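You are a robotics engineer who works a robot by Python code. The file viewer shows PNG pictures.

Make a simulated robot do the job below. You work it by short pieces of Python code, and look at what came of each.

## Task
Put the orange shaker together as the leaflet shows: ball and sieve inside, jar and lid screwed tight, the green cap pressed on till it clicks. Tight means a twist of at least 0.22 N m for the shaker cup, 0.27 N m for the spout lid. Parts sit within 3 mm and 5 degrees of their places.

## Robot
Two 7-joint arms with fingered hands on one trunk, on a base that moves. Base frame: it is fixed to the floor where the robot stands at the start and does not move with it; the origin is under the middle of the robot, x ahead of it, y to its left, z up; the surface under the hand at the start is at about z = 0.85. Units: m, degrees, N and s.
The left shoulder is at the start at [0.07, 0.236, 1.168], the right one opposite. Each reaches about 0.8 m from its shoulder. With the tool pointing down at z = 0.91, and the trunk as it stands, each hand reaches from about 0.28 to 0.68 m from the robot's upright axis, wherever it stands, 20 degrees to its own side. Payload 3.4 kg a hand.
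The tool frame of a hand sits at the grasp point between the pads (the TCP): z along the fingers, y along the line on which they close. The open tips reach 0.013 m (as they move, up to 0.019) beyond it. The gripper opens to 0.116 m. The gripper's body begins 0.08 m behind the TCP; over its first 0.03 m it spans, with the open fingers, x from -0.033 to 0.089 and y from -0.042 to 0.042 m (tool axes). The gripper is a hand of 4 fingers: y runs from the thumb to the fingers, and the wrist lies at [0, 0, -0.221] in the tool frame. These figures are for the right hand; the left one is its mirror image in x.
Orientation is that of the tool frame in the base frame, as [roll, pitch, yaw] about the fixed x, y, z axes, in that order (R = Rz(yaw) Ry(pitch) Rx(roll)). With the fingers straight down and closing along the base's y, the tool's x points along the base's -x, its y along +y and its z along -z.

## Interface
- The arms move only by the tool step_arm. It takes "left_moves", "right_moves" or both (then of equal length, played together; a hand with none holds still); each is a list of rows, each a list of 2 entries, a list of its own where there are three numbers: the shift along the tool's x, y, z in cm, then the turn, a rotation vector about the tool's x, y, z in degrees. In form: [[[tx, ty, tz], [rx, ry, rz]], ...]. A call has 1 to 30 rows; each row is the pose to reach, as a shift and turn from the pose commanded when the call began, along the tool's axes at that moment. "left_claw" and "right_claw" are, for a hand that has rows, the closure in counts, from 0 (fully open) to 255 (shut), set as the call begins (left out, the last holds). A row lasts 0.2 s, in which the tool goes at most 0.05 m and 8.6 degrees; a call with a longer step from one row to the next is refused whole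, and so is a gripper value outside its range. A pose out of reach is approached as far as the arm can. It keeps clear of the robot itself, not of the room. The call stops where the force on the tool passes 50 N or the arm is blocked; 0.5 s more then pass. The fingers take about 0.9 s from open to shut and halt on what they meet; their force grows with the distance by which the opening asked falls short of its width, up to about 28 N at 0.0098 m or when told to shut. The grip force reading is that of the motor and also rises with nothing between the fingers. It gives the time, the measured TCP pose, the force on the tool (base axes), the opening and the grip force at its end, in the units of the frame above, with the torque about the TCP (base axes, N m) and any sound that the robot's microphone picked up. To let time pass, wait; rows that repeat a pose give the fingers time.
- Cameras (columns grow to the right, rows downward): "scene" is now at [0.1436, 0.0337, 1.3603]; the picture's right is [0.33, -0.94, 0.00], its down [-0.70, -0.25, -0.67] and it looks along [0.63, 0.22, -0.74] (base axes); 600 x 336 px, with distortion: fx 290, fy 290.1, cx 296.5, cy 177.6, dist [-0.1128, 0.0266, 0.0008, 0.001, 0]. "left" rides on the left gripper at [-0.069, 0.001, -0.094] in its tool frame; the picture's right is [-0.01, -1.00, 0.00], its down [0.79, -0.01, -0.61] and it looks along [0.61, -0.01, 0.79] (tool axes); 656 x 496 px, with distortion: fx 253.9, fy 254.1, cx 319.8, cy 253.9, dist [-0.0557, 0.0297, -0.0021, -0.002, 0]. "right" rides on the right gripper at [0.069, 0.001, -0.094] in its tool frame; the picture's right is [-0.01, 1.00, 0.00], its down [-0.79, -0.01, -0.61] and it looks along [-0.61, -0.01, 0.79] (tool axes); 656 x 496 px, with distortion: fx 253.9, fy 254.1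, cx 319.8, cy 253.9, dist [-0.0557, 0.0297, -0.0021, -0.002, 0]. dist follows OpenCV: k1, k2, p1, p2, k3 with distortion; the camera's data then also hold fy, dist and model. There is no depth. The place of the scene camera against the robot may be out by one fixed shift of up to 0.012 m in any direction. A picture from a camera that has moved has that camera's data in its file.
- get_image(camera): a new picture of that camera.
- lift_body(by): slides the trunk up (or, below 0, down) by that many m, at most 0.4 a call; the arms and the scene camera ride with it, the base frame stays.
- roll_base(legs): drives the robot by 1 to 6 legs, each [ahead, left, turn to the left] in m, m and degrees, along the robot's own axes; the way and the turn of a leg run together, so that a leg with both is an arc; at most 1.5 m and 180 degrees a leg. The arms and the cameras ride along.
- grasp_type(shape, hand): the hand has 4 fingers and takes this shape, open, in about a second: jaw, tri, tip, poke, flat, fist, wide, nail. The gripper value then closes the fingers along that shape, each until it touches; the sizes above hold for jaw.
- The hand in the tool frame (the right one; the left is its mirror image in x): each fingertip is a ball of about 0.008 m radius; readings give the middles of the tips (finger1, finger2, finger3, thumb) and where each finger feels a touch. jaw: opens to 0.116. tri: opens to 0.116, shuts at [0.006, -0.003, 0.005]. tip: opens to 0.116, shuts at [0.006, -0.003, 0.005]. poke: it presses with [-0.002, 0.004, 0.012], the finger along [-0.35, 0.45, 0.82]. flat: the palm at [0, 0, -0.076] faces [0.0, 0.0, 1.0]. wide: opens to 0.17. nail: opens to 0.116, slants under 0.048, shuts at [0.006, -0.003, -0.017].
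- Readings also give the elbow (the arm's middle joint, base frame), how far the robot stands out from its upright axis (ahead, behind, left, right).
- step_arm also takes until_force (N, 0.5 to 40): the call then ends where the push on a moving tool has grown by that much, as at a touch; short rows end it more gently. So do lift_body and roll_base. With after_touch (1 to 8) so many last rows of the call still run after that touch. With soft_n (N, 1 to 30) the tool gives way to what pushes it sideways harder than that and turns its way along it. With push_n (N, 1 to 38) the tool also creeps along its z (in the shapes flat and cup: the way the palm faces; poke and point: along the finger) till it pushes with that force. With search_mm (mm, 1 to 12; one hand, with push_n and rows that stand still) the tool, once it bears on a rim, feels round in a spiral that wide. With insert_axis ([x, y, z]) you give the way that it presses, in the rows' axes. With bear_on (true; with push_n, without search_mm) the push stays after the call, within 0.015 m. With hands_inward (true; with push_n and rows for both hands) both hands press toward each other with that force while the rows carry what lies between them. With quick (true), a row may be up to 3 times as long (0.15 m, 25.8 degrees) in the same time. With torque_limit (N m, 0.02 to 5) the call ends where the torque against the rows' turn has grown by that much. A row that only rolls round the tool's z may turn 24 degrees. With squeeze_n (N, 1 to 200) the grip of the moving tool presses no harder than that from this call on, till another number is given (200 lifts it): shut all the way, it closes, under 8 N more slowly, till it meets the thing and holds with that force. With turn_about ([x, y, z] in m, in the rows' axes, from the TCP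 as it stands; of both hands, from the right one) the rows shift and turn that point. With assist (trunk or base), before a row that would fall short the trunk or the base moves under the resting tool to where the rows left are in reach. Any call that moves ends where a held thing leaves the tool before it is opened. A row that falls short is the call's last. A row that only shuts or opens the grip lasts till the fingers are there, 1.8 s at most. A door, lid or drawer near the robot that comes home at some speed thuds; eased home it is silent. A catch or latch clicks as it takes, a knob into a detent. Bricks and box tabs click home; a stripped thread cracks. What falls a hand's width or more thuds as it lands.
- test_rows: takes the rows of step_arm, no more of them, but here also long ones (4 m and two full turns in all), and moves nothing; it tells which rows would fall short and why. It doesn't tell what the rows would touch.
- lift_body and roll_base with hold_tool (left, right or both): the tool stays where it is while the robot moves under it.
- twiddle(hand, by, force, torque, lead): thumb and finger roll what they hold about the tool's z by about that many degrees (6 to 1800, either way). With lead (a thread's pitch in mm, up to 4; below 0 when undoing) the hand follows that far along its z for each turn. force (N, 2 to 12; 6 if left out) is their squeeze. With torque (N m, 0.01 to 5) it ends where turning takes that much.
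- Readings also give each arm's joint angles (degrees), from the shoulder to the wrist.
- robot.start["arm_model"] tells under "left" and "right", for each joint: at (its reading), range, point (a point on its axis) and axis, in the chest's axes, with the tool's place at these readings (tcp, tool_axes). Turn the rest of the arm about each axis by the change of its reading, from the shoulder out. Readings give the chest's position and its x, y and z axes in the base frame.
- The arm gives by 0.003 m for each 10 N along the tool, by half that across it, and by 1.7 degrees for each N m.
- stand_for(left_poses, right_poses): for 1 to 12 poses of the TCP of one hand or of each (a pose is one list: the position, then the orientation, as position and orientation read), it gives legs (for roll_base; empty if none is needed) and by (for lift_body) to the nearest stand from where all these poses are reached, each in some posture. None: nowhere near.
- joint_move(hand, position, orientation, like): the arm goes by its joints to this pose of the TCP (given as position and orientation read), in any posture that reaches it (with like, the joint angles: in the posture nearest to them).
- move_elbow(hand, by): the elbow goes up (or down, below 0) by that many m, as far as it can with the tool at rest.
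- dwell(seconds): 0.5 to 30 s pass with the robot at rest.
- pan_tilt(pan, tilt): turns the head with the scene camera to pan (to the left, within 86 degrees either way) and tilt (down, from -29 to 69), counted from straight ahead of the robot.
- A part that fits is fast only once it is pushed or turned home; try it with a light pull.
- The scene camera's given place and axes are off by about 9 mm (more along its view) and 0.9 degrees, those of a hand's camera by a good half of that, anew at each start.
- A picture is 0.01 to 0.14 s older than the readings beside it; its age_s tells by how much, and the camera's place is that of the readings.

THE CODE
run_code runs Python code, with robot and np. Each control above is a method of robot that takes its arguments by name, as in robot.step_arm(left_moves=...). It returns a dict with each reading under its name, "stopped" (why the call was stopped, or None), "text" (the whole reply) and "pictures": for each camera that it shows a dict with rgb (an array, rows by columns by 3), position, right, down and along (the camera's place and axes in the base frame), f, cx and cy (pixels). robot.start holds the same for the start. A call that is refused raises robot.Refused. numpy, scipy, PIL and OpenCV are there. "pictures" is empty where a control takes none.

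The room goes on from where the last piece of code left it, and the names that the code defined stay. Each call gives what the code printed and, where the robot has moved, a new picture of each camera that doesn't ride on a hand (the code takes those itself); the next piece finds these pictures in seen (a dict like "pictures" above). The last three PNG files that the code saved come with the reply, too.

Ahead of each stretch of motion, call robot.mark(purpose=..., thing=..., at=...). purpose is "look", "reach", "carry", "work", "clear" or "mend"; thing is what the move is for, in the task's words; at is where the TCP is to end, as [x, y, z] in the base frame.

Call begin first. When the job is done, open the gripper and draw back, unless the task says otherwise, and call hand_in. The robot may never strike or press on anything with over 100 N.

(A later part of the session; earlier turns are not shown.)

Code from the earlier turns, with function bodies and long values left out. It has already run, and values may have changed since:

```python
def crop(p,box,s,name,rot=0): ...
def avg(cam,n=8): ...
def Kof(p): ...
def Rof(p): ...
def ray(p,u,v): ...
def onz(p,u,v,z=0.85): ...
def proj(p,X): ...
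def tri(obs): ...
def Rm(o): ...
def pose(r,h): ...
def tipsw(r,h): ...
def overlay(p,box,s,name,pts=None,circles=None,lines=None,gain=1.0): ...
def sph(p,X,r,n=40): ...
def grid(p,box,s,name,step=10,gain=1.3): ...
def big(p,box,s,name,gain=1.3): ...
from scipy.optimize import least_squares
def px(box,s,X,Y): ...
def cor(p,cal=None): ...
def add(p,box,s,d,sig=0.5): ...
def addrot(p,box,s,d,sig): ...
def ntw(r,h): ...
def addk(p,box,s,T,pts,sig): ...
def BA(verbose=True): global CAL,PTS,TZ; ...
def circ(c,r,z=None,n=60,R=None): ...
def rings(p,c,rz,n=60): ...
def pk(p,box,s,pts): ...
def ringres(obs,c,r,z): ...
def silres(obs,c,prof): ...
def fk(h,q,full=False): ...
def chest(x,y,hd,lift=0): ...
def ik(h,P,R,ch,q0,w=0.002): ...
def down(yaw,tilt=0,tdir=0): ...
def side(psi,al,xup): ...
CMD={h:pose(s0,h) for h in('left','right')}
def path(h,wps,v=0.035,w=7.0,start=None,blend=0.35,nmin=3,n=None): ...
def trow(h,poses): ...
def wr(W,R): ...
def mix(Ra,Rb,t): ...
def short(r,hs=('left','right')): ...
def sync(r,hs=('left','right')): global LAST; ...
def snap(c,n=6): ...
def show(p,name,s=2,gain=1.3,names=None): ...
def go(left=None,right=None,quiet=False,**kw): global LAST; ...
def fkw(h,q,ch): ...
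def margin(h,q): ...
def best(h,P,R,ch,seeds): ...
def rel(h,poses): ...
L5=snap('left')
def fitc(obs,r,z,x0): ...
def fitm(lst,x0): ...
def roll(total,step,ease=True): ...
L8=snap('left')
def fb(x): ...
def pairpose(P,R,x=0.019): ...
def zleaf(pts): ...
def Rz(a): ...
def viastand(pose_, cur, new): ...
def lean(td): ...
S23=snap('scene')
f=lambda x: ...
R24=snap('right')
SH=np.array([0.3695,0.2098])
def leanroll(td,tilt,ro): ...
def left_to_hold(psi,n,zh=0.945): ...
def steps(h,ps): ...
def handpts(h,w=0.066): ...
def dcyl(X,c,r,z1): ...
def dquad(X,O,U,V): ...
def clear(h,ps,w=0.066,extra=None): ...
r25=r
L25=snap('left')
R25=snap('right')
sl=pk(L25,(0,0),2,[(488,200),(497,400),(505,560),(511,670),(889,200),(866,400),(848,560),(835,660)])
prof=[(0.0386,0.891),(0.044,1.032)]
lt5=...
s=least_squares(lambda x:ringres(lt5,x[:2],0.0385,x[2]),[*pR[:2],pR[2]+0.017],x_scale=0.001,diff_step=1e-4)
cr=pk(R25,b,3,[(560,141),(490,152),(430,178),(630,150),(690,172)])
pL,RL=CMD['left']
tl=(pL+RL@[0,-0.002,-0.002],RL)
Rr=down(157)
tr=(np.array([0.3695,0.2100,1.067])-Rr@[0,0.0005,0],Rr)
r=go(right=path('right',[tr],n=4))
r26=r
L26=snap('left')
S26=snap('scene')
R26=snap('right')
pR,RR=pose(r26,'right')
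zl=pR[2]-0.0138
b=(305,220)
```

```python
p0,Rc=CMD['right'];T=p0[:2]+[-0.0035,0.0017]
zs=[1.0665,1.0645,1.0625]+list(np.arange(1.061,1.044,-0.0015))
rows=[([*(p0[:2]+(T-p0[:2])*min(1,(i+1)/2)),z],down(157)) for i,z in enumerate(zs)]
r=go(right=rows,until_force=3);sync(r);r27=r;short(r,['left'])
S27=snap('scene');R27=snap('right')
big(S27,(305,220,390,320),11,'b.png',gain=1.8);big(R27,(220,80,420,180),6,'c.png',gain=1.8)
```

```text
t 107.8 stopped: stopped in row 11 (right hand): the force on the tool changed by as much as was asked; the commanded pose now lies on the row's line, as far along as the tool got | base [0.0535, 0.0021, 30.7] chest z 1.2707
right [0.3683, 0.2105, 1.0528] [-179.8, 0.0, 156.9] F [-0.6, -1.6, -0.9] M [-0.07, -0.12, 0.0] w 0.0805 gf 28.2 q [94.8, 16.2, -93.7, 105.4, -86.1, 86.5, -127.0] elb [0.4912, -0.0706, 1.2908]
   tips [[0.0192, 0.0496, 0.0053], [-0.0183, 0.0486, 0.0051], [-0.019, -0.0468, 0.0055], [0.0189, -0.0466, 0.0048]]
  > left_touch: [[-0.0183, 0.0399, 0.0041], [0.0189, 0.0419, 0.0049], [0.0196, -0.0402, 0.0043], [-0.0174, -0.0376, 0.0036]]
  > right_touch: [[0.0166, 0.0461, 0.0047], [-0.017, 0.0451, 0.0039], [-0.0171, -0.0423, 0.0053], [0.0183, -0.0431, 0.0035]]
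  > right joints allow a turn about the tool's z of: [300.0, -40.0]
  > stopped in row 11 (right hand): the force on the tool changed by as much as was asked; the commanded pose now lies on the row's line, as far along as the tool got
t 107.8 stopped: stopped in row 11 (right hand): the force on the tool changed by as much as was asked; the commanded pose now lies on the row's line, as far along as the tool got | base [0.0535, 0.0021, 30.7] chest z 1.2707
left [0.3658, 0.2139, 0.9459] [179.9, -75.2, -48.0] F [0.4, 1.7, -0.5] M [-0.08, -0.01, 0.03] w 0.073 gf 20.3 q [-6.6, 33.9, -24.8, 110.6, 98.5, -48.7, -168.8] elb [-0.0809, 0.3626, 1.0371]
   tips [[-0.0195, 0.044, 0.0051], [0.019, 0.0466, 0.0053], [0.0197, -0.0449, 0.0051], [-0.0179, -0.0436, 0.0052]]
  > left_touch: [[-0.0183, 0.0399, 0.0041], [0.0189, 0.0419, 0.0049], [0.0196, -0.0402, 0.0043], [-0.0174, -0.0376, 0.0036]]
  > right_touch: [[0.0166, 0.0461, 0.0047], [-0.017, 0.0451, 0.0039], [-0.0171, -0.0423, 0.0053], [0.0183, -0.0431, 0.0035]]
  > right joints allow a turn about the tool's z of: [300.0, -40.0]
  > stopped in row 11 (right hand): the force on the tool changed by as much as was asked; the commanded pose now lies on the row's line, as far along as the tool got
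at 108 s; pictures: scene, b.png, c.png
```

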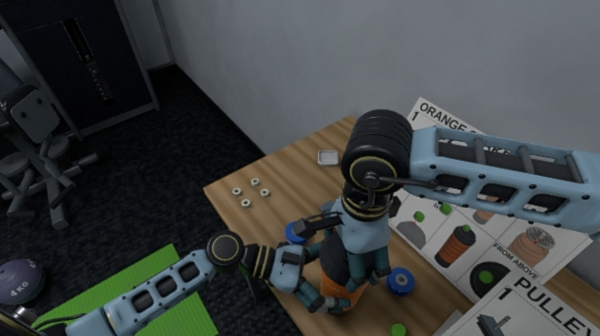

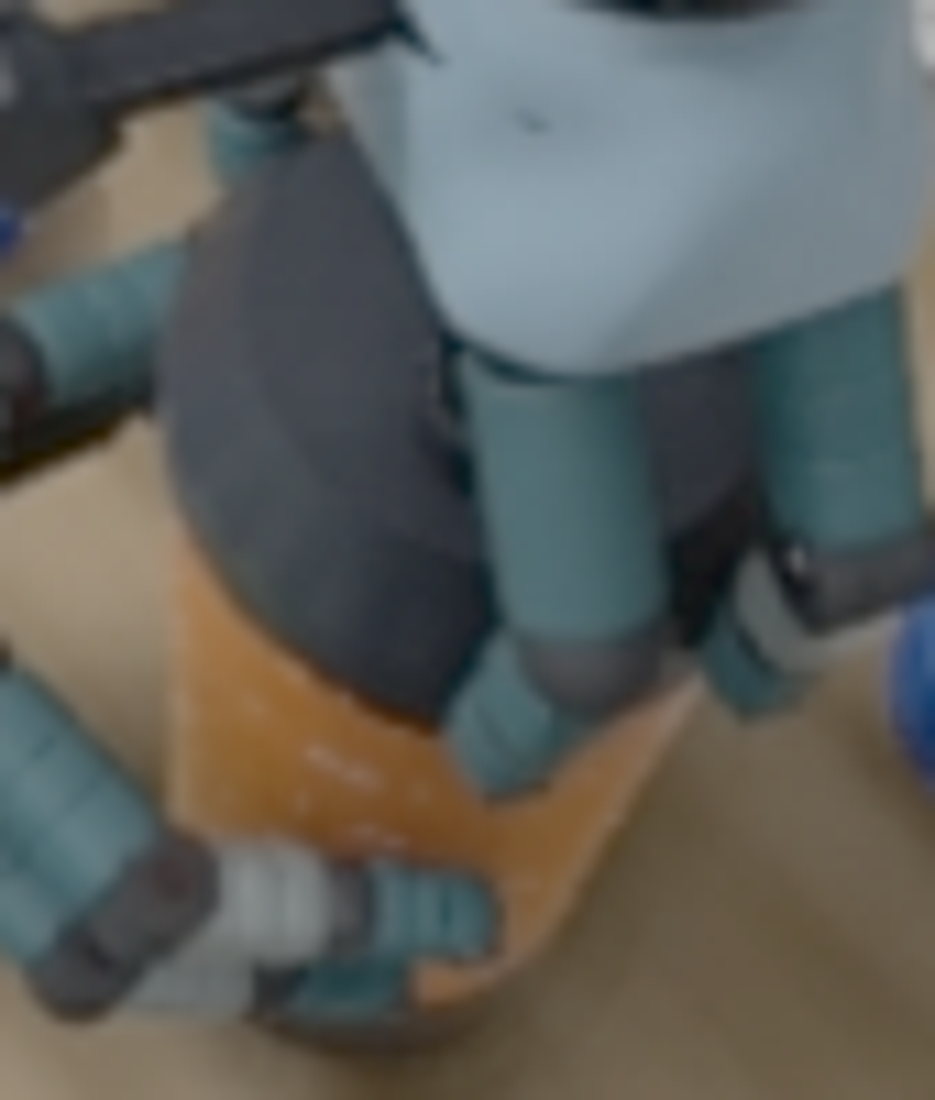

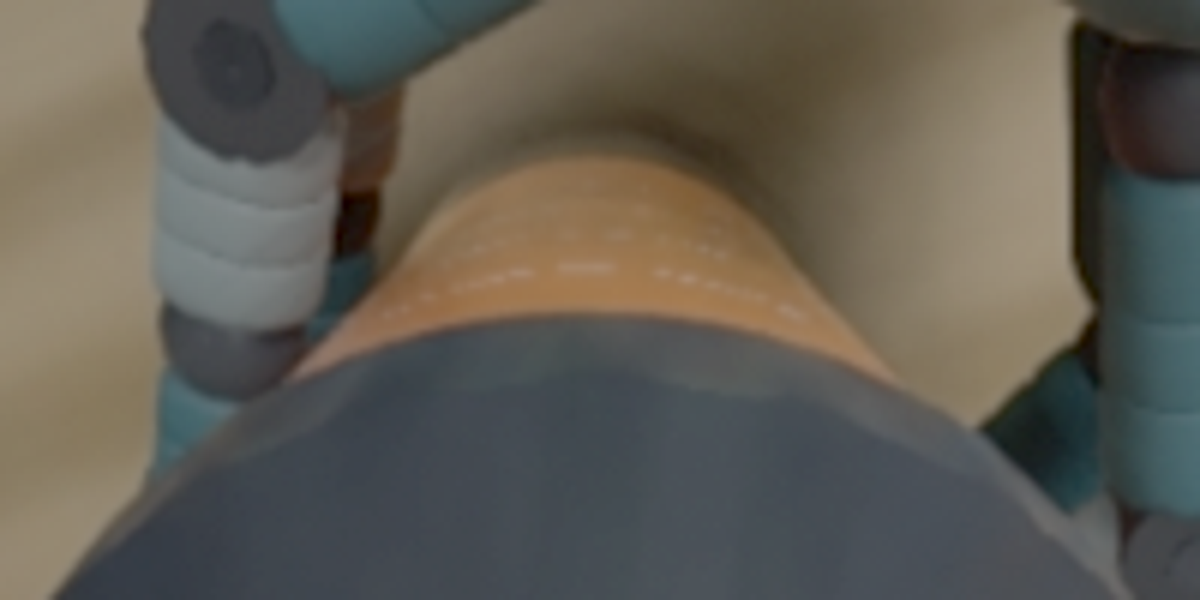

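```python
ang=np.cumsum([4,11]+[15]*14+[12,10,8,7,6,6,6,6,5,2]);print(ang)
robot.mark(purpose='work',thing='spout lid',at=[0.3683,0.2105,1.048])
r=robot.step_arm(right_moves=[[[0,0,0],[0,0,float(a)]] for a in ang],push_n=8,torque_limit=0.38);short(r);sync(r);r28=r
S28=snap('scene');R28=snap('right');L28=snap('left')
big(S28,(280,190,420,330),7,'b.png',gain=1.8);big(R28,(130,80,530,400),3,'c.png',gain=2)
```

```text
[  4  15  30  45  60  75  90 105 120 135 150 165 180 195 210 225 237 247 255 262 268 274 280 286 291 293]
t 113.7 stopped: None | base [0.0535, 0.0021, 30.7] chest z 1.2708
left [0.3653, 0.2134, 0.9458] [-179.3, -75.2, -48.8] F [-2.4, 0.5, -0.5] M [0.02, 0.02, -0.04] w 0.073 gf 20.4 q [-6.6, 33.8, -24.8, 110.5, 98.5, -48.8, -169.0] elb [-0.0809, 0.3626, 1.0371]
   tips [[-0.0195, 0.044, 0.0051], [0.019, 0.0466, 0.0053], [0.0197, -0.0449, 0.0051], [-0.0179, -0.0436, 0.0052]]
right [0.3669, 0.2097, 1.0496] [180.0, 0.1, -135.4] F [2.6, -0.8, 8.7] M [-0.13, -0.2, 0.06] w 0.0804 gf 28.2 q [98.8, 15.7, -98.1, 105.5, -83.5, 82.2, 165.2] elb [0.4896, -0.0698, 1.3095]
   tips [[0.0192, 0.0496, 0.0053], [-0.0183, 0.0486, 0.0051], [-0.019, -0.0468, 0.0055], [0.0191, -0.0486, 0.0036]]
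  > left_touch: [[-0.0186, 0.0411, 0.0051], [0.019, 0.0421, 0.0057], [0.0187, -0.0394, 0.004], [-0.0177, -0.0382, 0.0035]]
  > right_touch: [[0.0168, 0.0464, 0.0034], [-0.0168, 0.0452, 0.0039], [-0.0167, -0.043, 0.0044], [0.0176, -0.0446, 0.0042]]
  > right joints allow a turn about the tool's z of: [10.0, -330.0]
at 114 s; pictures: scene, b.png, c.png
```

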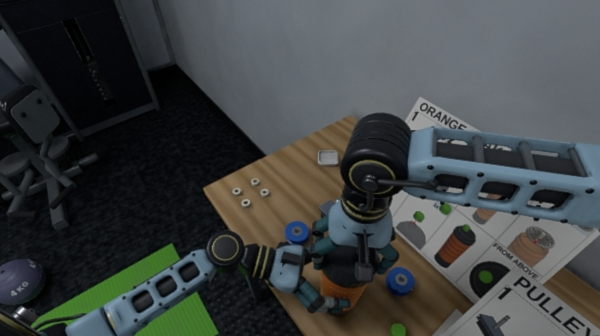

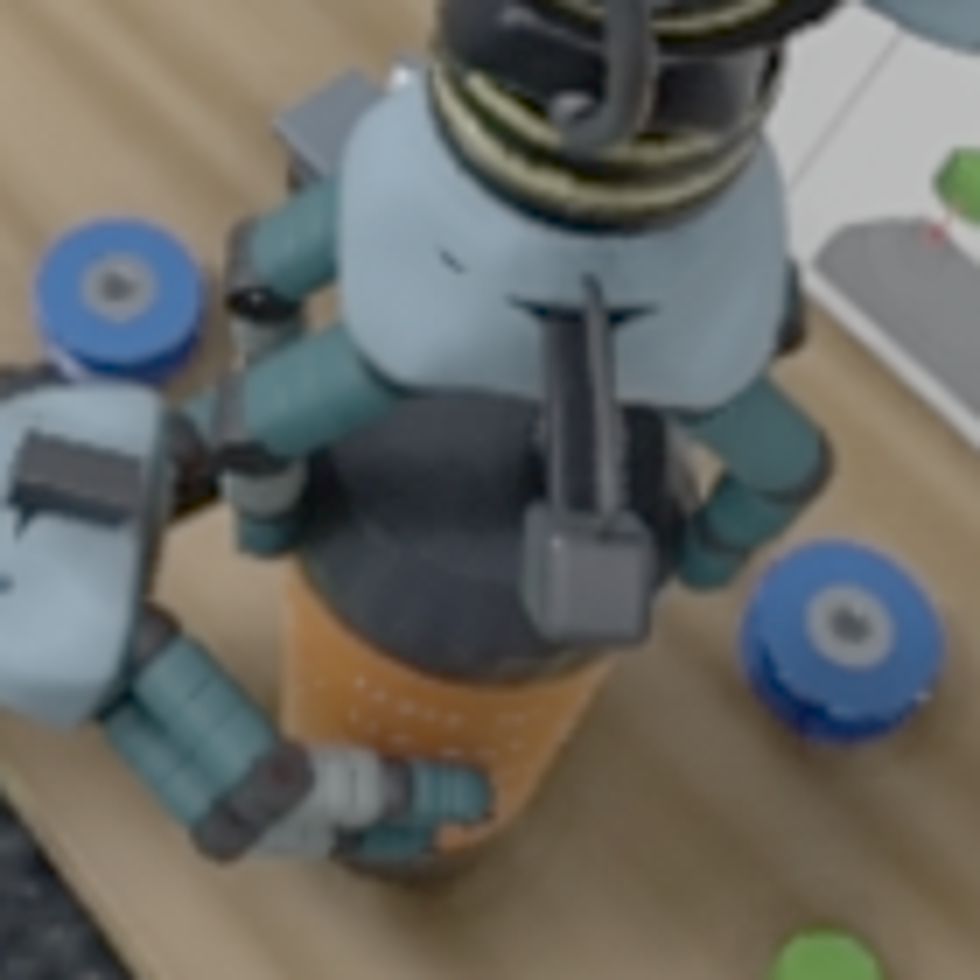

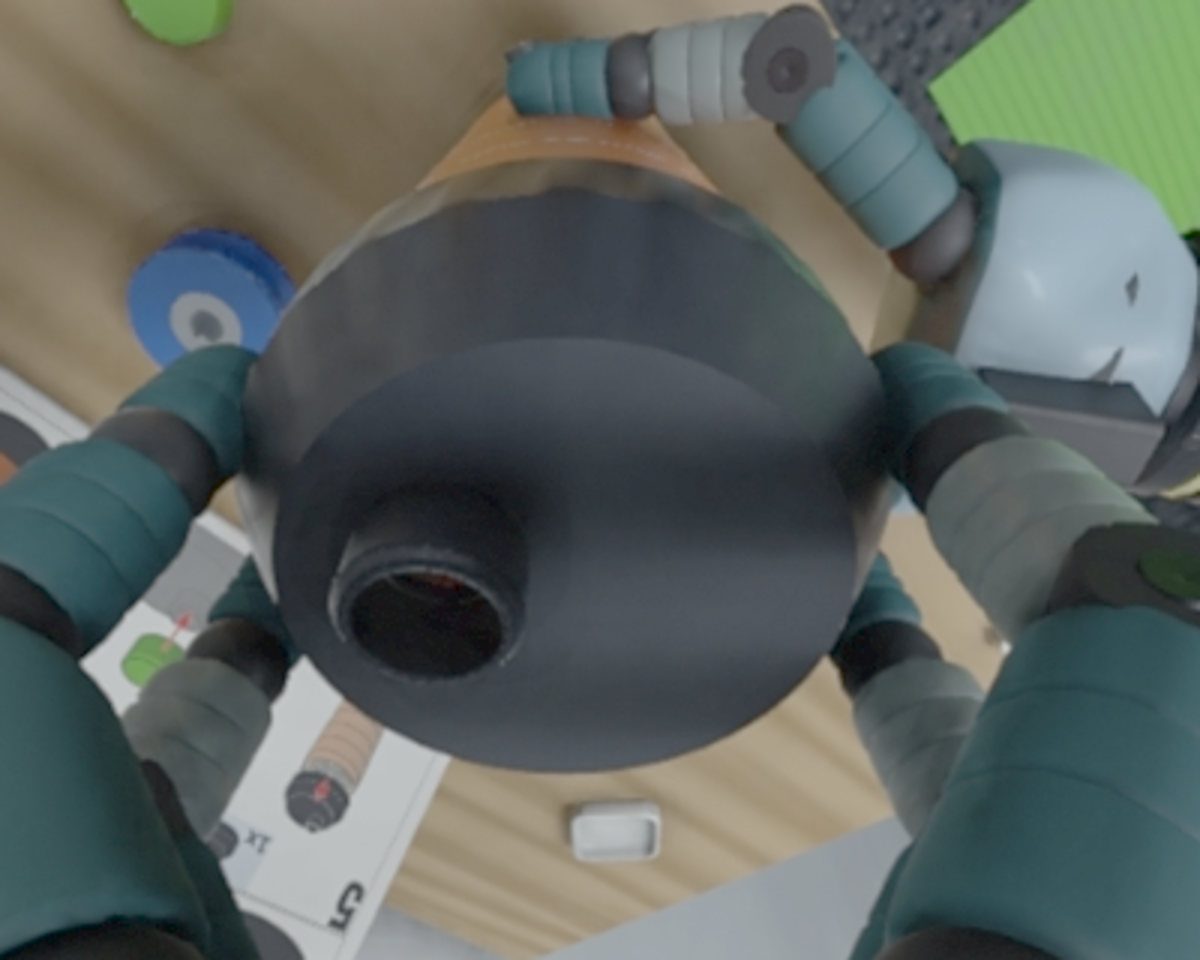

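```python
rows=[[[0,0,-0.2],[0,0,0]],[[0,0,-0.28],[0,0,0]]]+[[[0,0,-0.28],b] for a,b in roll(-300,23)]
r=robot.step_arm(right_moves=rows,right_claw=15);short(r,['right']);sync(r);r29=r
R29=snap('right');big(R29,(130,80,530,400),3,'c.png',gain=2)
```

```text
t 117.7 stopped: None | base [0.0535, 0.0021, 30.7] chest z 1.272
right [0.3669, 0.2108, 1.0491] [-179.8, -0.1, 164.3] F [-0.2, 0.7, 0.7] M [0.0, -0.03, 0.02] w 0.1097 gf 0.0 q [92.0, 16.1, -91.9, 105.2, -88.4, 88.3, -134.2] elb [0.4931, -0.0669, 1.2788]
   tips [[0.0191, 0.064, 0.0049], [-0.0195, 0.0622, 0.0055], [-0.019, -0.0634, 0.0047], [0.0194, -0.0621, 0.0051]]
  > left_touch: [[-0.0182, 0.0403, 0.0054], [0.0192, 0.0422, 0.0046], [0.0191, -0.0395, 0.0053], [-0.0178, -0.0374, 0.0038]]
  > right joints allow a turn about the tool's z of: [310.0, -30.0]
at 118 s; pictures: scene, c.png
```

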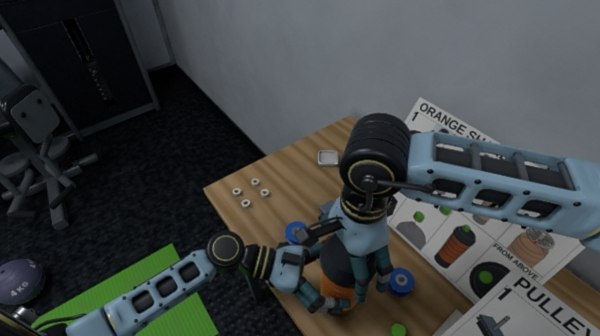

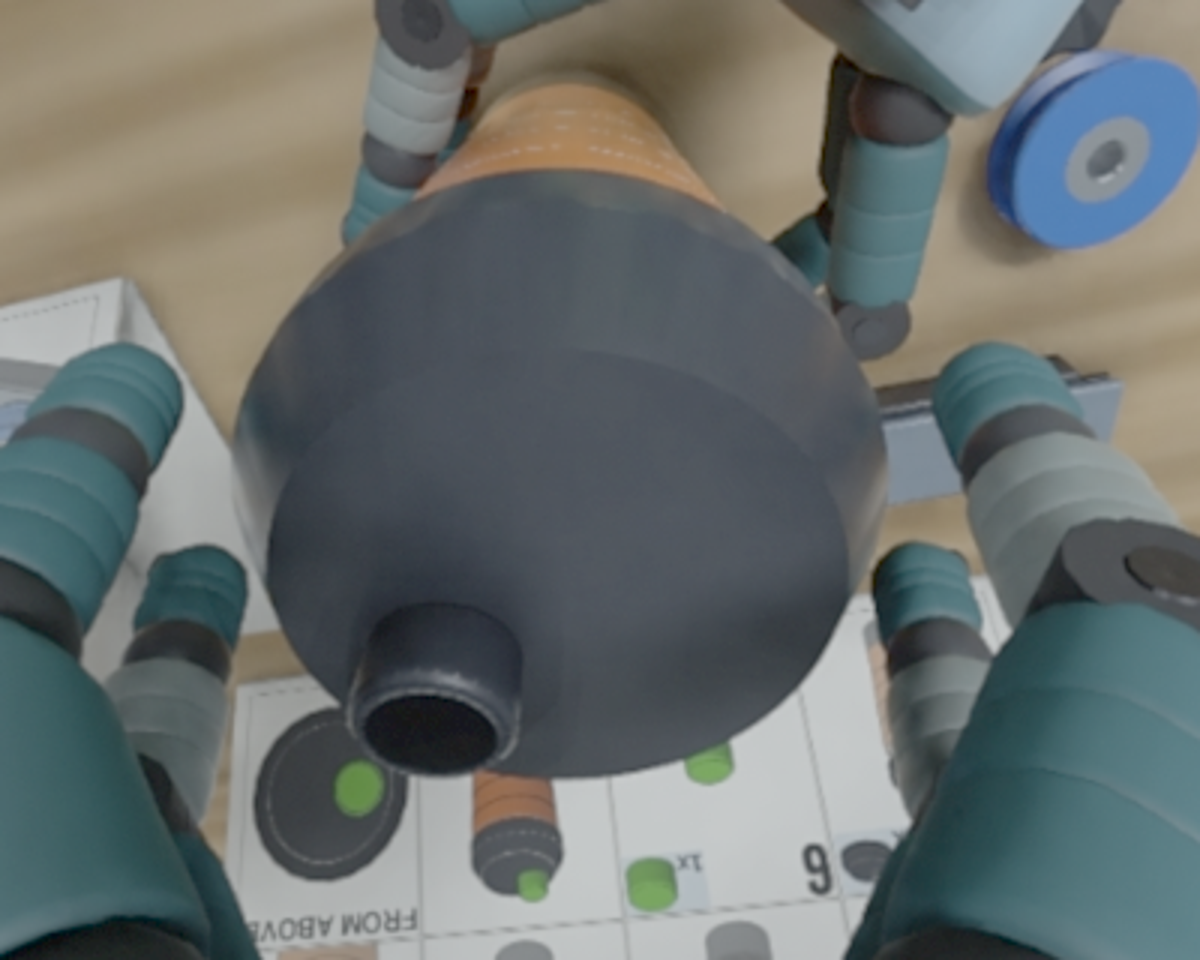

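```python
r=robot.step_arm(right_moves=[[[-0.1,0,0],[0,0,0]]]*5,right_claw=255,squeeze_n=200);short(r,['right'])
r=robot.step_arm(right_moves=roll(230,8),push_n=8,torque_limit=0.2);short(r);sync(r);r30=r
```

```text
t 119.7 stopped: None | base [0.0535, 0.0021, 30.7] chest z 1.272
right [0.3675, 0.2105, 1.0487] [-179.7, 0.0, 164.0] F [-0.8, -1.1, -1.0] M [0.03, -0.05, -0.01] w 0.0813 gf 28.0 q [92.0, 16.1, -92.0, 105.3, -88.5, 88.2, -134.0] elb [0.4931, -0.0669, 1.2788]
   tips [[0.0185, 0.0503, 0.0047], [-0.0185, 0.0496, 0.0044], [-0.0192, -0.0481, 0.0057], [0.0189, -0.0476, 0.0039]]
  > left_mean force: [0.01, 0.65, 0.03]
  > left_touch: [[-0.0181, 0.0409, 0.0053], [0.0187, 0.0416, 0.0054], [0.0189, -0.0402, 0.0041], [-0.0178, -0.0374, 0.0039]]
  > right_mean force: [0.03, -0.45, 0.01]
  > right_touch: [[0.0174, 0.0449, 0.0057], [-0.0165, 0.046, 0.004], [-0.0169, -0.0437, 0.0051], [0.0173, -0.0438, 0.0048]]
  > right joints allow a turn about the tool's z of: [310.0, -30.0]
t 126.3 stopped: None | base [0.0535, 0.0021, 30.7] chest z 1.272
left [0.3657, 0.2131, 0.9457] [-179.6, -75.2, -48.6] F [-0.8, -1.8, 0.4] M [-0.01, -0.02, -0.06] w 0.073 gf 19.8 q [-6.5, 33.7, -25.0, 110.4, 98.4, -48.8, -169.0] elb [-0.0816, 0.3592, 1.0376]
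   tips [[-0.0195, 0.044, 0.0051], [0.019, 0.0466, 0.0053], [0.0197, -0.0449, 0.0051], [-0.0179, -0.0436, 0.0052]]
right [0.3684, 0.2102, 1.045] [-179.9, 0.2, -65.5] F [1.0, 2.7, 7.8] M [0.09, -0.16, 0.03] w 0.0808 gf 27.8 q [91.3, 16.5, -92.0, 105.5, -89.3, 87.8, 95.4] elb [0.4909, -0.072, 1.2756]
   tips [[0.0185, 0.0503, 0.0047], [-0.0185, 0.0496, 0.0044], [-0.0192, -0.0481, 0.0057], [0.0208, -0.0481, 0.0035]]
  > left_touch: [[-0.0182, 0.0415, 0.0049], [0.0195, 0.0418, 0.0052], [0.0185, -0.0399, 0.005], [-0.0182, -0.0385, 0.0041]]
  > right_touch: [[0.0166, 0.0445, 0.0038], [-0.0158, 0.0456, 0.0042], [-0.0162, -0.0444, 0.0057], [0.0175, -0.0445, 0.0033]]
  > right joints allow a turn about the tool's z of: [70.0, -260.0]
at 126 s; pictures: scene
```

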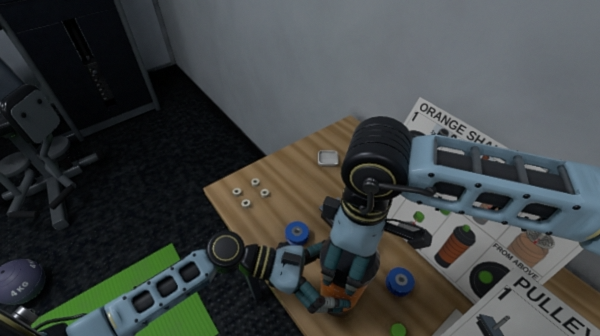

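```python
r=robot.step_arm(right_moves=roll(70,6),push_n=8,torque_limit=0.22);short(r);sync(r);r31=r
R31=snap('right');big(R31,(130,80,530,400),3,'c.png',gain=2)
```

```text
t 129.6 stopped: None | base [0.0535, 0.0021, 30.7] chest z 1.2723
left [0.3655, 0.2132, 0.9457] [-179.5, -75.2, -48.6] F [-1.0, 0.0, 0.7] M [-0.02, 0.0, -0.05] w 0.0729 gf 20.1 q [-6.5, 33.7, -24.9, 110.3, 98.5, -48.8, -169.1] elb [-0.0816, 0.3592, 1.0376]
   tips [[-0.0195, 0.044, 0.0051], [0.019, 0.0466, 0.0053], [0.0197, -0.0449, 0.0051], [-0.0179, -0.0436, 0.0052]]
right [0.3685, 0.2099, 1.0446] [-179.9, -0.2, -135.6] F [1.5, 1.0, 8.6] M [0.02, -0.13, 0.06] w 0.0807 gf 28.2 q [91.1, 16.2, -92.0, 105.2, -89.3, 88.2, 165.5] elb [0.4953, -0.068, 1.2771]
   tips [[0.0185, 0.0503, 0.0047], [-0.0185, 0.0496, 0.0044], [-0.0192, -0.0481, 0.0057], [0.0189, -0.0479, 0.0038]]
  > left_touch: [[-0.0181, 0.0413, 0.005], [0.0188, 0.042, 0.0046], [0.0189, -0.0391, 0.0044], [-0.0182, -0.0373, 0.0033]]
  > right_touch: [[0.0175, 0.0451, 0.0046], [-0.0161, 0.0464, 0.0035], [-0.0168, -0.0443, 0.0046], [0.0177, -0.0439, 0.0034]]
  > right joints allow a turn about the tool's z of: [0.0, -330.0]
at 130 s; pictures: scene, c.png
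```

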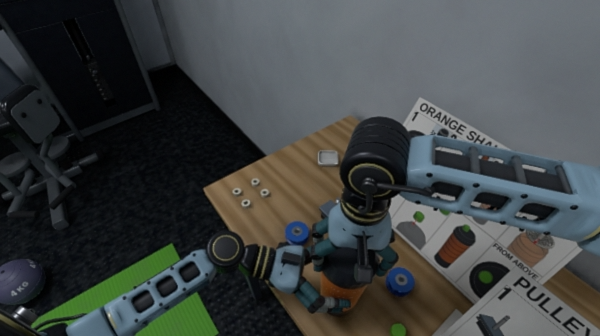

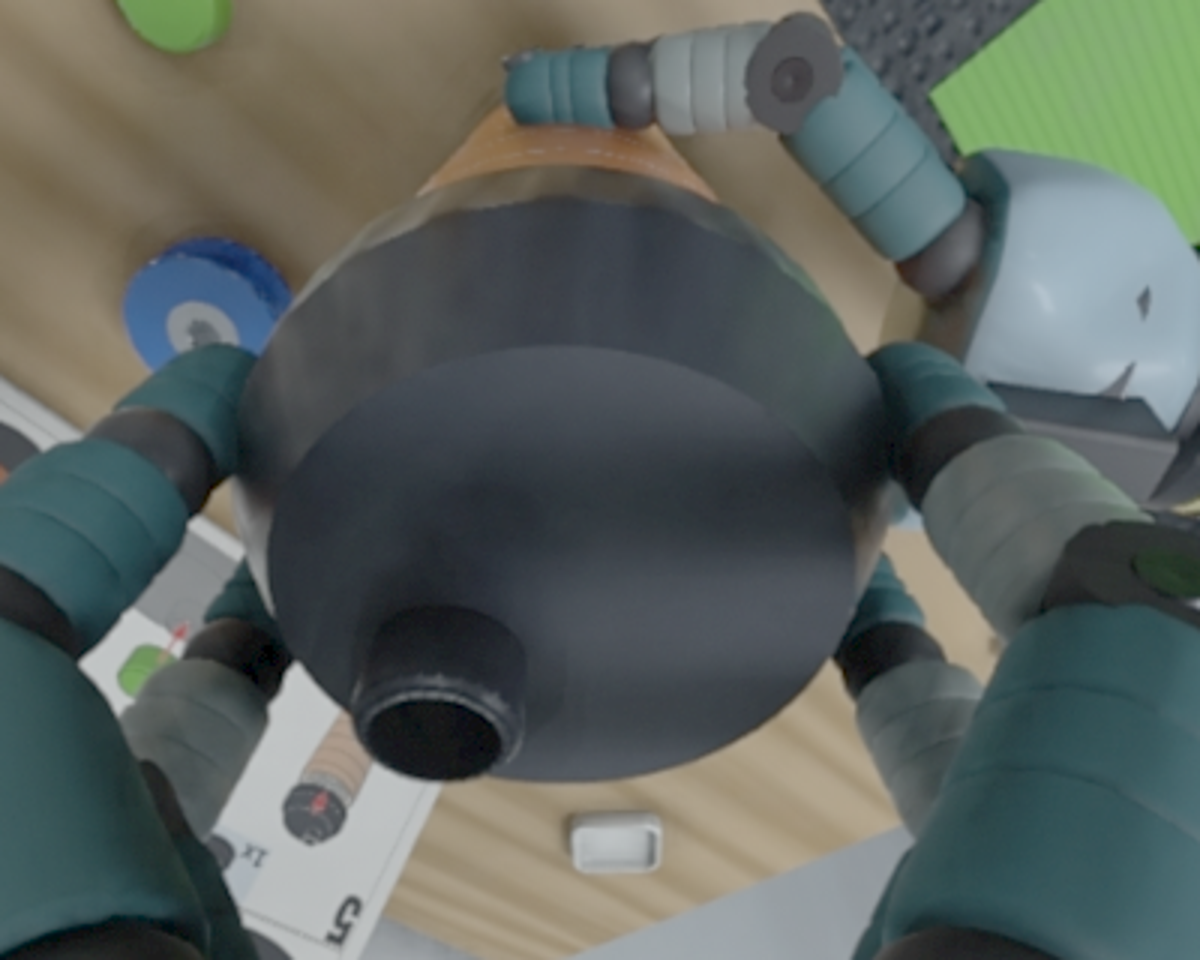

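```python
rows=[[[0,0,-0.2],[0,0,0]],[[0,0,-0.3],[0,0,0]]]+[[[0,0,-0.3],b] for a,b in roll(-240,23)]
r=robot.step_arm(right_moves=rows,right_claw=15);short(r,['right']);sync(r)
R32=snap('right');big(R32,(130,80,530,400),3,'c.png',gain=2)
assert r['stopped'] is None
r=robot.step_arm(right_moves=[[[0,0,0],[0,0,0]]]*5,right_claw=255,squeeze_n=200);short(r,['right'])
r=robot.step_arm(right_moves=roll(200,7),push_n=8,torque_limit=0.2);short(r);sync(r);r33=r
```

```text
t 133.0 stopped: None | base [0.0535, 0.0021, 30.7] chest z 1.2723
right [0.3683, 0.2104, 1.0447] [-179.7, 0.1, 104.2] F [0.2, 0.1, 0.3] M [-0.01, 0.01, 0.0] w 0.109 gf 0.1 q [89.8, 16.3, -90.7, 105.3, -90.2, 89.3, -74.3] elb [0.4915, -0.0718, 1.2701]
   tips [[0.0197, 0.0632, 0.0046], [-0.0189, 0.0631, 0.0046], [-0.0191, -0.0612, 0.0053], [0.0187, -0.0628, 0.004]]
  > left_touch: [[-0.0186, 0.0405, 0.0042], [0.019, 0.0419, 0.0052], [0.0197, -0.04, 0.0038], [-0.0175, -0.0381, 0.0037]]
  > right joints allow a turn about the tool's z of: [240.0, -90.0]
t 134.9 stopped: None | base [0.0535, 0.0021, 30.7] chest z 1.2709
right [0.3682, 0.2102, 1.0445] [-179.7, 0.2, 104.2] F [-0.2, -0.8, -0.3] M [-0.04, -0.02, 0.05] w 0.0808 gf 27.6 q [89.8, 16.3, -90.7, 105.3, -90.2, 89.4, -74.2] elb [0.4915, -0.0684, 1.2697]
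   tips [[0.019, 0.0495, 0.0046], [-0.0198, 0.0504, 0.0051], [-0.0183, -0.0481, 0.0049], [0.0189, -0.0482, 0.0037]]
  > left_mean force: [0.55, 0.03, 0.06]
  > left_touch: [[-0.018, 0.0411, 0.0047], [0.0187, 0.042, 0.005], [0.0185, -0.0402, 0.0041], [-0.0182, -0.0378, 0.0042]]
  > right_mean force: [-0.24, -0.19, 0.15]
  > right_touch: [[0.0167, 0.0462, 0.0034], [-0.0169, 0.0448, 0.0048], [-0.0171, -0.0441, 0.0041], [0.018, -0.0432, 0.004]]
  > right joints allow a turn about the tool's z of: [240.0, -90.0]
t 139.4 stopped: stopped in row 20 (right hand): the torque grew by the amount asked; the commanded pose is now the measured one | base [0.0535, 0.0021, 30.7] chest z 1.2708
left [0.3659, 0.2132, 0.9456] [-179.6, -75.1, -48.7] F [0.1, 0.2, -0.3] M [0.03, 0.07, 0.4] w 0.0729 gf 19.7 q [-6.5, 33.7, -24.9, 110.3, 98.6, -48.9, -169.1] elb [-0.0816, 0.3614, 1.0355]
   tips [[-0.0195, 0.044, 0.0051], [0.019, 0.0466, 0.0053], [0.0197, -0.0449, 0.0051], [-0.0179, -0.0436, 0.0052]]
right [0.367, 0.2122, 1.0427] [-180.0, 0.3, -13.8] F [0.0, 0.0, 1.5] M [0.04, 0.05, -0.42] w 0.0805 gf 27.7 q [88.5, 16.3, -89.8, 105.2, -91.3, 89.9, 43.6] elb [0.492, -0.0691, 1.2648]
   tips [[0.019, 0.0495, 0.0046], [-0.0198, 0.0504, 0.0051], [-0.0183, -0.0481, 0.0049], [0.0189, -0.0482, 0.0037]]
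  > left_touch: [[-0.0176, 0.0407, 0.0038], [0.0187, 0.0422, 0.0045], [0.0184, -0.0399, 0.0037], [-0.0179, -0.0383, 0.004]]
  > right_touch: [[0.0176, 0.0464, 0.0043], [-0.0175, 0.0446, 0.0039], [-0.0169, -0.0445, 0.0053], [0.0178, -0.0428, 0.0039]]
  > right joints allow a turn about the tool's z of: [130.0, -210.0]
  > stopped in row 20 (right hand): the torque grew by the amount asked; the commanded pose is now the measured one
at 139 s; pictures: scene, c.png
```

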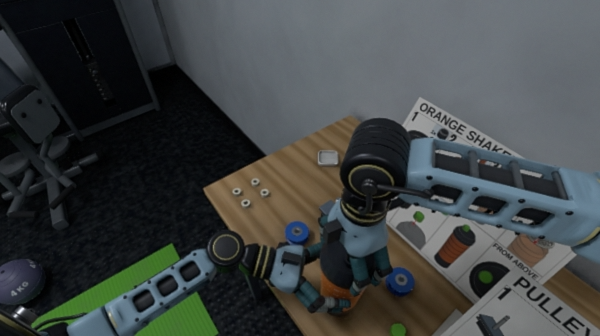

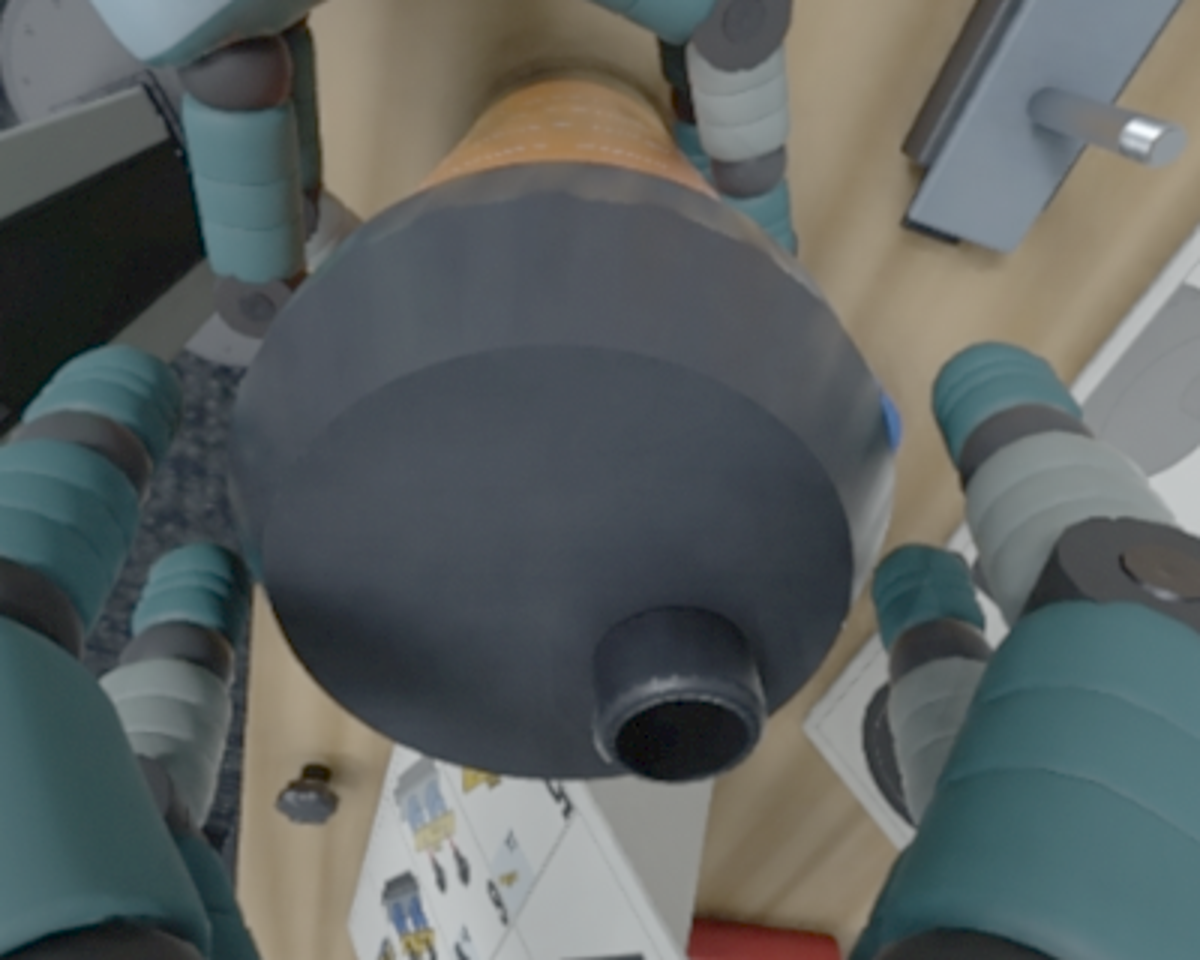

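```python
r=robot.step_arm(right_moves=[[[0,0,0],[0,0,a]] for a in(1.0,2.0,3.0,3.5,3.5,3.5)]);short(r);sync(r);r34=r
```

```text
t 141.3 stopped: None | base [0.0535, 0.0021, 30.7] chest z 1.2709
left [0.3664, 0.2127, 0.9461] [-179.7, -75.3, -49.3] F [0.5, -1.5, 1.2] M [-0.01, 0.03, -0.27] w 0.073 gf 20.1 q [-6.0, 33.7, -25.1, 109.9, 98.9, -49.6, -169.4] elb [-0.0778, 0.3612, 1.0333]
   tips [[-0.0195, 0.044, 0.0051], [0.019, 0.0466, 0.0053], [0.0197, -0.0449, 0.0051], [-0.0179, -0.0436, 0.0052]]
right [0.3668, 0.2112, 1.0429] [-179.9, 0.4, -15.8] F [-0.9, 0.9, 0.7] M [0.05, 0.03, 0.27] w 0.0805 gf 28.6 q [88.4, 16.5, -89.8, 105.4, -91.4, 89.8, 45.6] elb [0.4968, -0.0686, 1.2656]
   tips [[0.019, 0.0495, 0.0046], [-0.0198, 0.0504, 0.0051], [-0.0183, -0.0481, 0.0049], [0.0189, -0.0482, 0.0037]]
  > left_mean force: [0.07, -1.19, 1.69]
  > left_touch: [[-0.0183, 0.0413, 0.0044], [0.0194, 0.0418, 0.0045], [0.0194, -0.0404, 0.0034], [-0.0176, -0.0374, 0.0038]]
  > right_mean force: [-0.39, 0.56, 1.03]
  > right_touch: [[0.0169, 0.0461, 0.004], [-0.0166, 0.045, 0.0039], [-0.0172, -0.0441, 0.0044], [0.0171, -0.0427, 0.0034]]
  > right joints allow a turn about the tool's z of: [130.0, -210.0]
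at 141 s; pictures: scene
```

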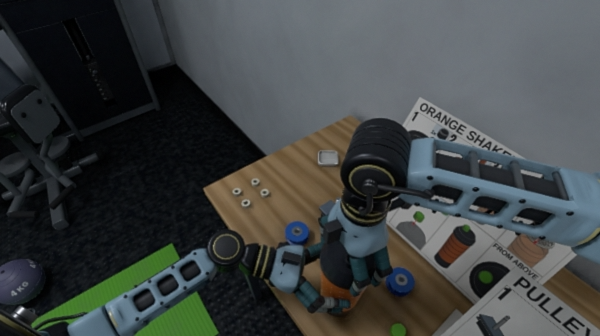

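```python
r=robot.step_arm(right_moves=[[[0,0,0],[0,0,a]] for a in(0.6,1.2,1.2,1.2)]);short(r);sync(r);r35=r
R35=snap('right');big(R35,(130,80,530,400),3,'c.png',gain=2);S35=snap('scene');big(S35,(280,190,420,336),7,'b.png',gain=1.8)
```

```text
t 142.8 stopped: None | base [0.0535, 0.0021, 30.7] chest z 1.2709
left [0.3664, 0.2129, 0.9461] [-179.7, -75.1, -49.7] F [1.2, -0.4, 1.2] M [0.01, 0.0, -0.44] w 0.073 gf 20.4 q [-5.8, 33.7, -25.1, 109.7, 99.0, -49.9, -169.5] elb [-0.0781, 0.3617, 1.0322]
   tips [[-0.0195, 0.044, 0.0051], [0.019, 0.0466, 0.0053], [0.0197, -0.0449, 0.0051], [-0.0179, -0.0436, 0.0052]]
right [0.3669, 0.2115, 1.0428] [-179.9, 0.2, -16.9] F [0.5, 1.6, 0.7] M [0.07, 0.02, 0.44] w 0.0805 gf 27.5 q [88.5, 16.3, -89.8, 105.3, -91.4, 90.0, 46.9] elb [0.4898, -0.069, 1.2669]
   tips [[0.019, 0.0495, 0.0046], [-0.0198, 0.0504, 0.0051], [-0.0183, -0.0481, 0.0049], [0.0189, -0.0482, 0.0037]]
  > left_mean force: [1.04, -0.62, 1.33]
  > left_touch: [[-0.018, 0.0392, 0.0051], [0.0187, 0.0423, 0.0042], [0.0196, -0.0405, 0.0046], [-0.0182, -0.0379, 0.0036]]
  > right_mean force: [-0.95, 1.04, 1.47]
  > right_touch: [[0.0173, 0.0462, 0.004], [-0.0167, 0.0454, 0.0037], [-0.017, -0.0433, 0.0053], [0.0176, -0.043, 0.0035]]
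  > right joints allow a turn about the tool's z of: [120.0, -220.0]
at 143 s; pictures: scene, c.png, b.png
```

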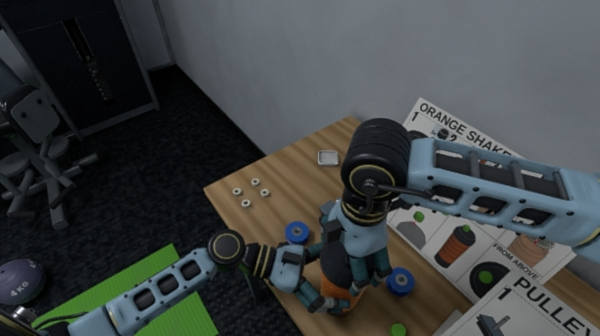

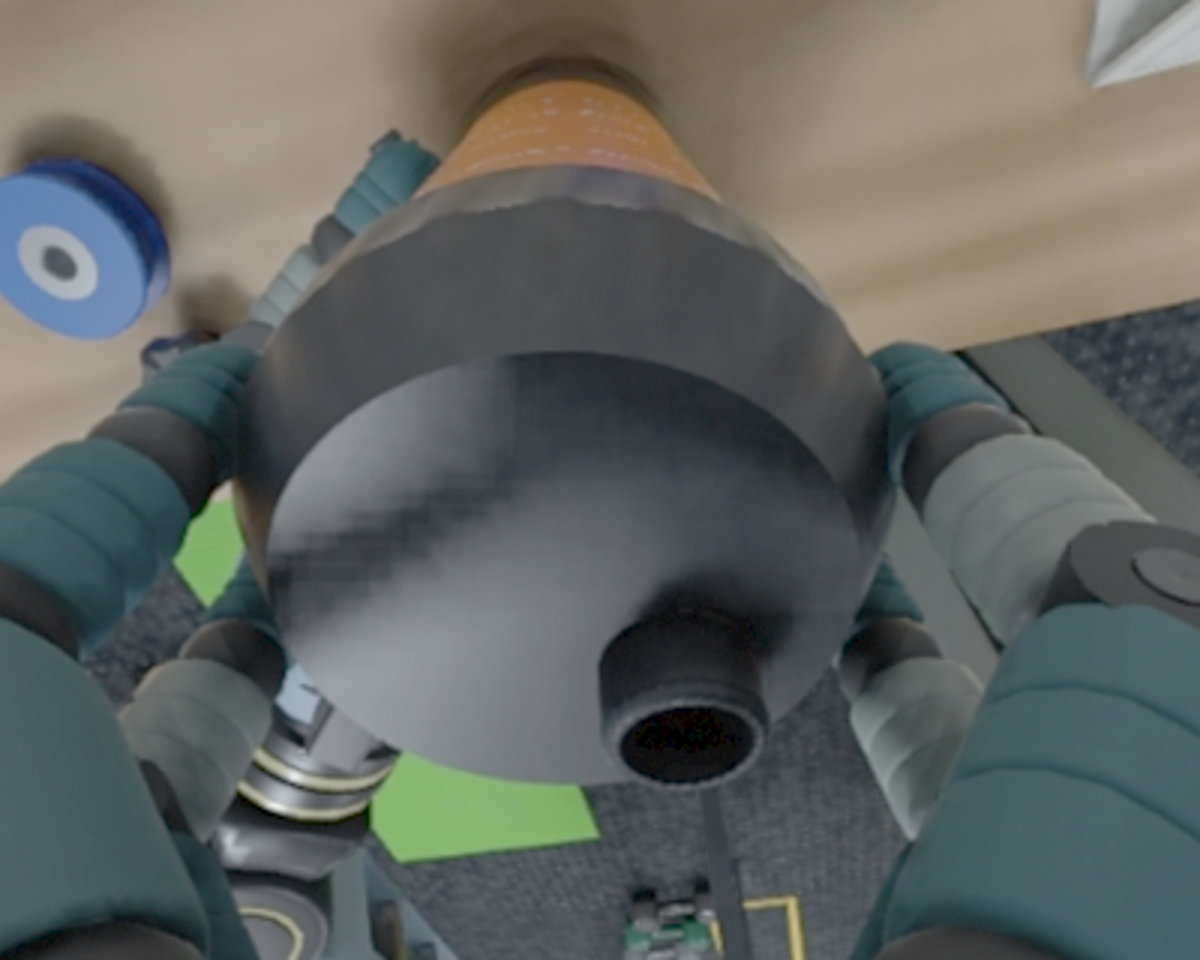

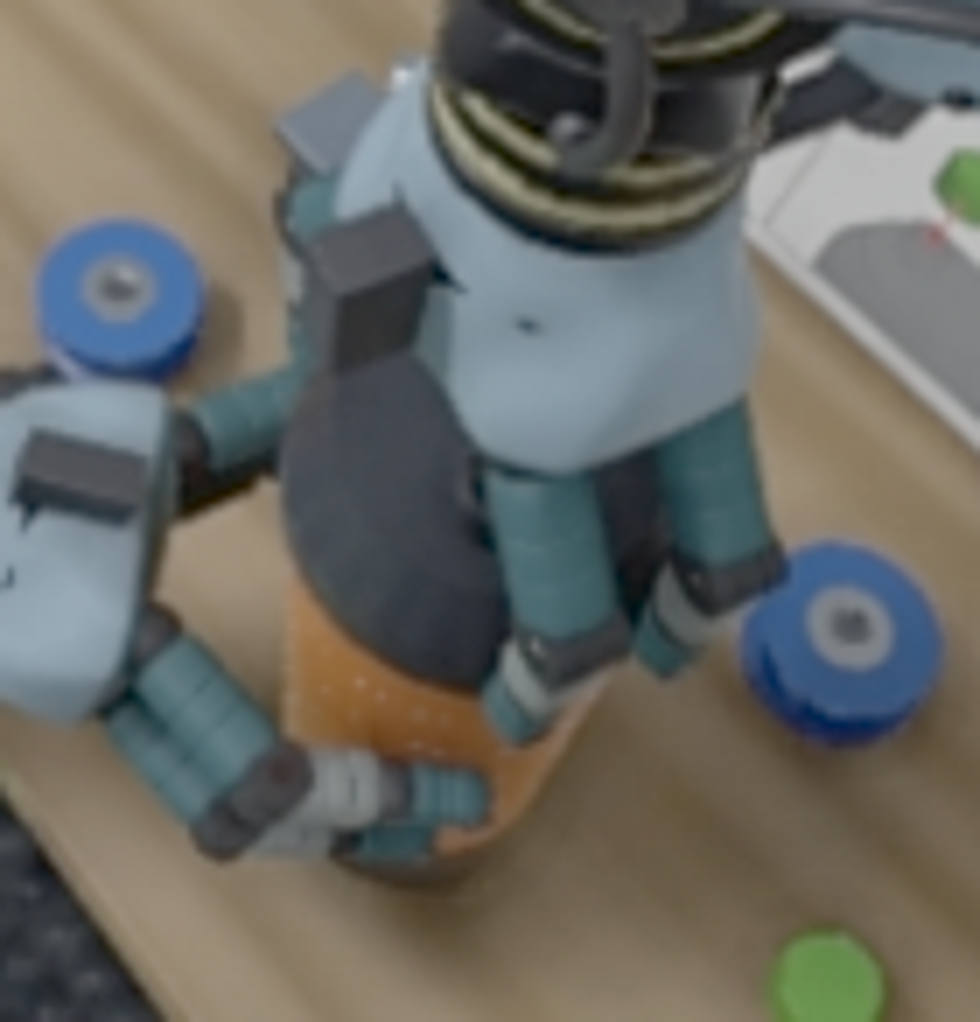

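```python
big(L5,(405,0,470,60),14,'a.png',gain=1.2);big(L8,(435,78,495,135),14,'b.png',gain=1.2);big(R31,(280,40,640,280),4,'c.png',gain=1.5)
pL,RL=pose(r31,'left')
def tl_(X): return RL.T@(X-pL)
b=(130,80)
print('knuckle',tl_(tri([(cor(R28),*px(b,3,788,66)),(cor(R29),*px(b,3,422,20)),(cor(R31),*px(b,3,791,76))])[0]))
b=(130,80)
spo5=pk(R35,b,3,[(692,707),(622,742),(690,784),(755,740),(645,716),(738,716)])
spo32=pk(R32,b,3,[(683,700),(616,738),(682,780),(748,735)])
lt6=pk(R35,b,3,[(565,350),(420,378),(320,448),(268,560),(320,690),(430,757),(560,784),(815,680),(860,550),(810,435),(700,372)])
s=least_squares(lambda x:ringres(lt6,x[:2],0.0385,x[2]),[*SH,1.06],x_scale=0.001,diff_step=1e-4);print('lid top',s.x,np.round(s.fun,1));LT=s.x
print('spout',fitc(spo5,0.0085,LT[2]+0.013,SH))
```

```text
knuckle [ 0.0265  0.0545 -0.0414]
lid top [0.3664 0.2115 1.0617] [-0.6 -0.5 -0.7  0.8  0.9 -0.6  0.1 -0.9 -0.5  1.8 -0. ]
spout (array([0.3601, 0.1975]), array([-13.1,   5.5,  12.5,   5.3,  -6. ,  -4.5]))
at 143 s; pictures: a.png, b.png, c.png
```

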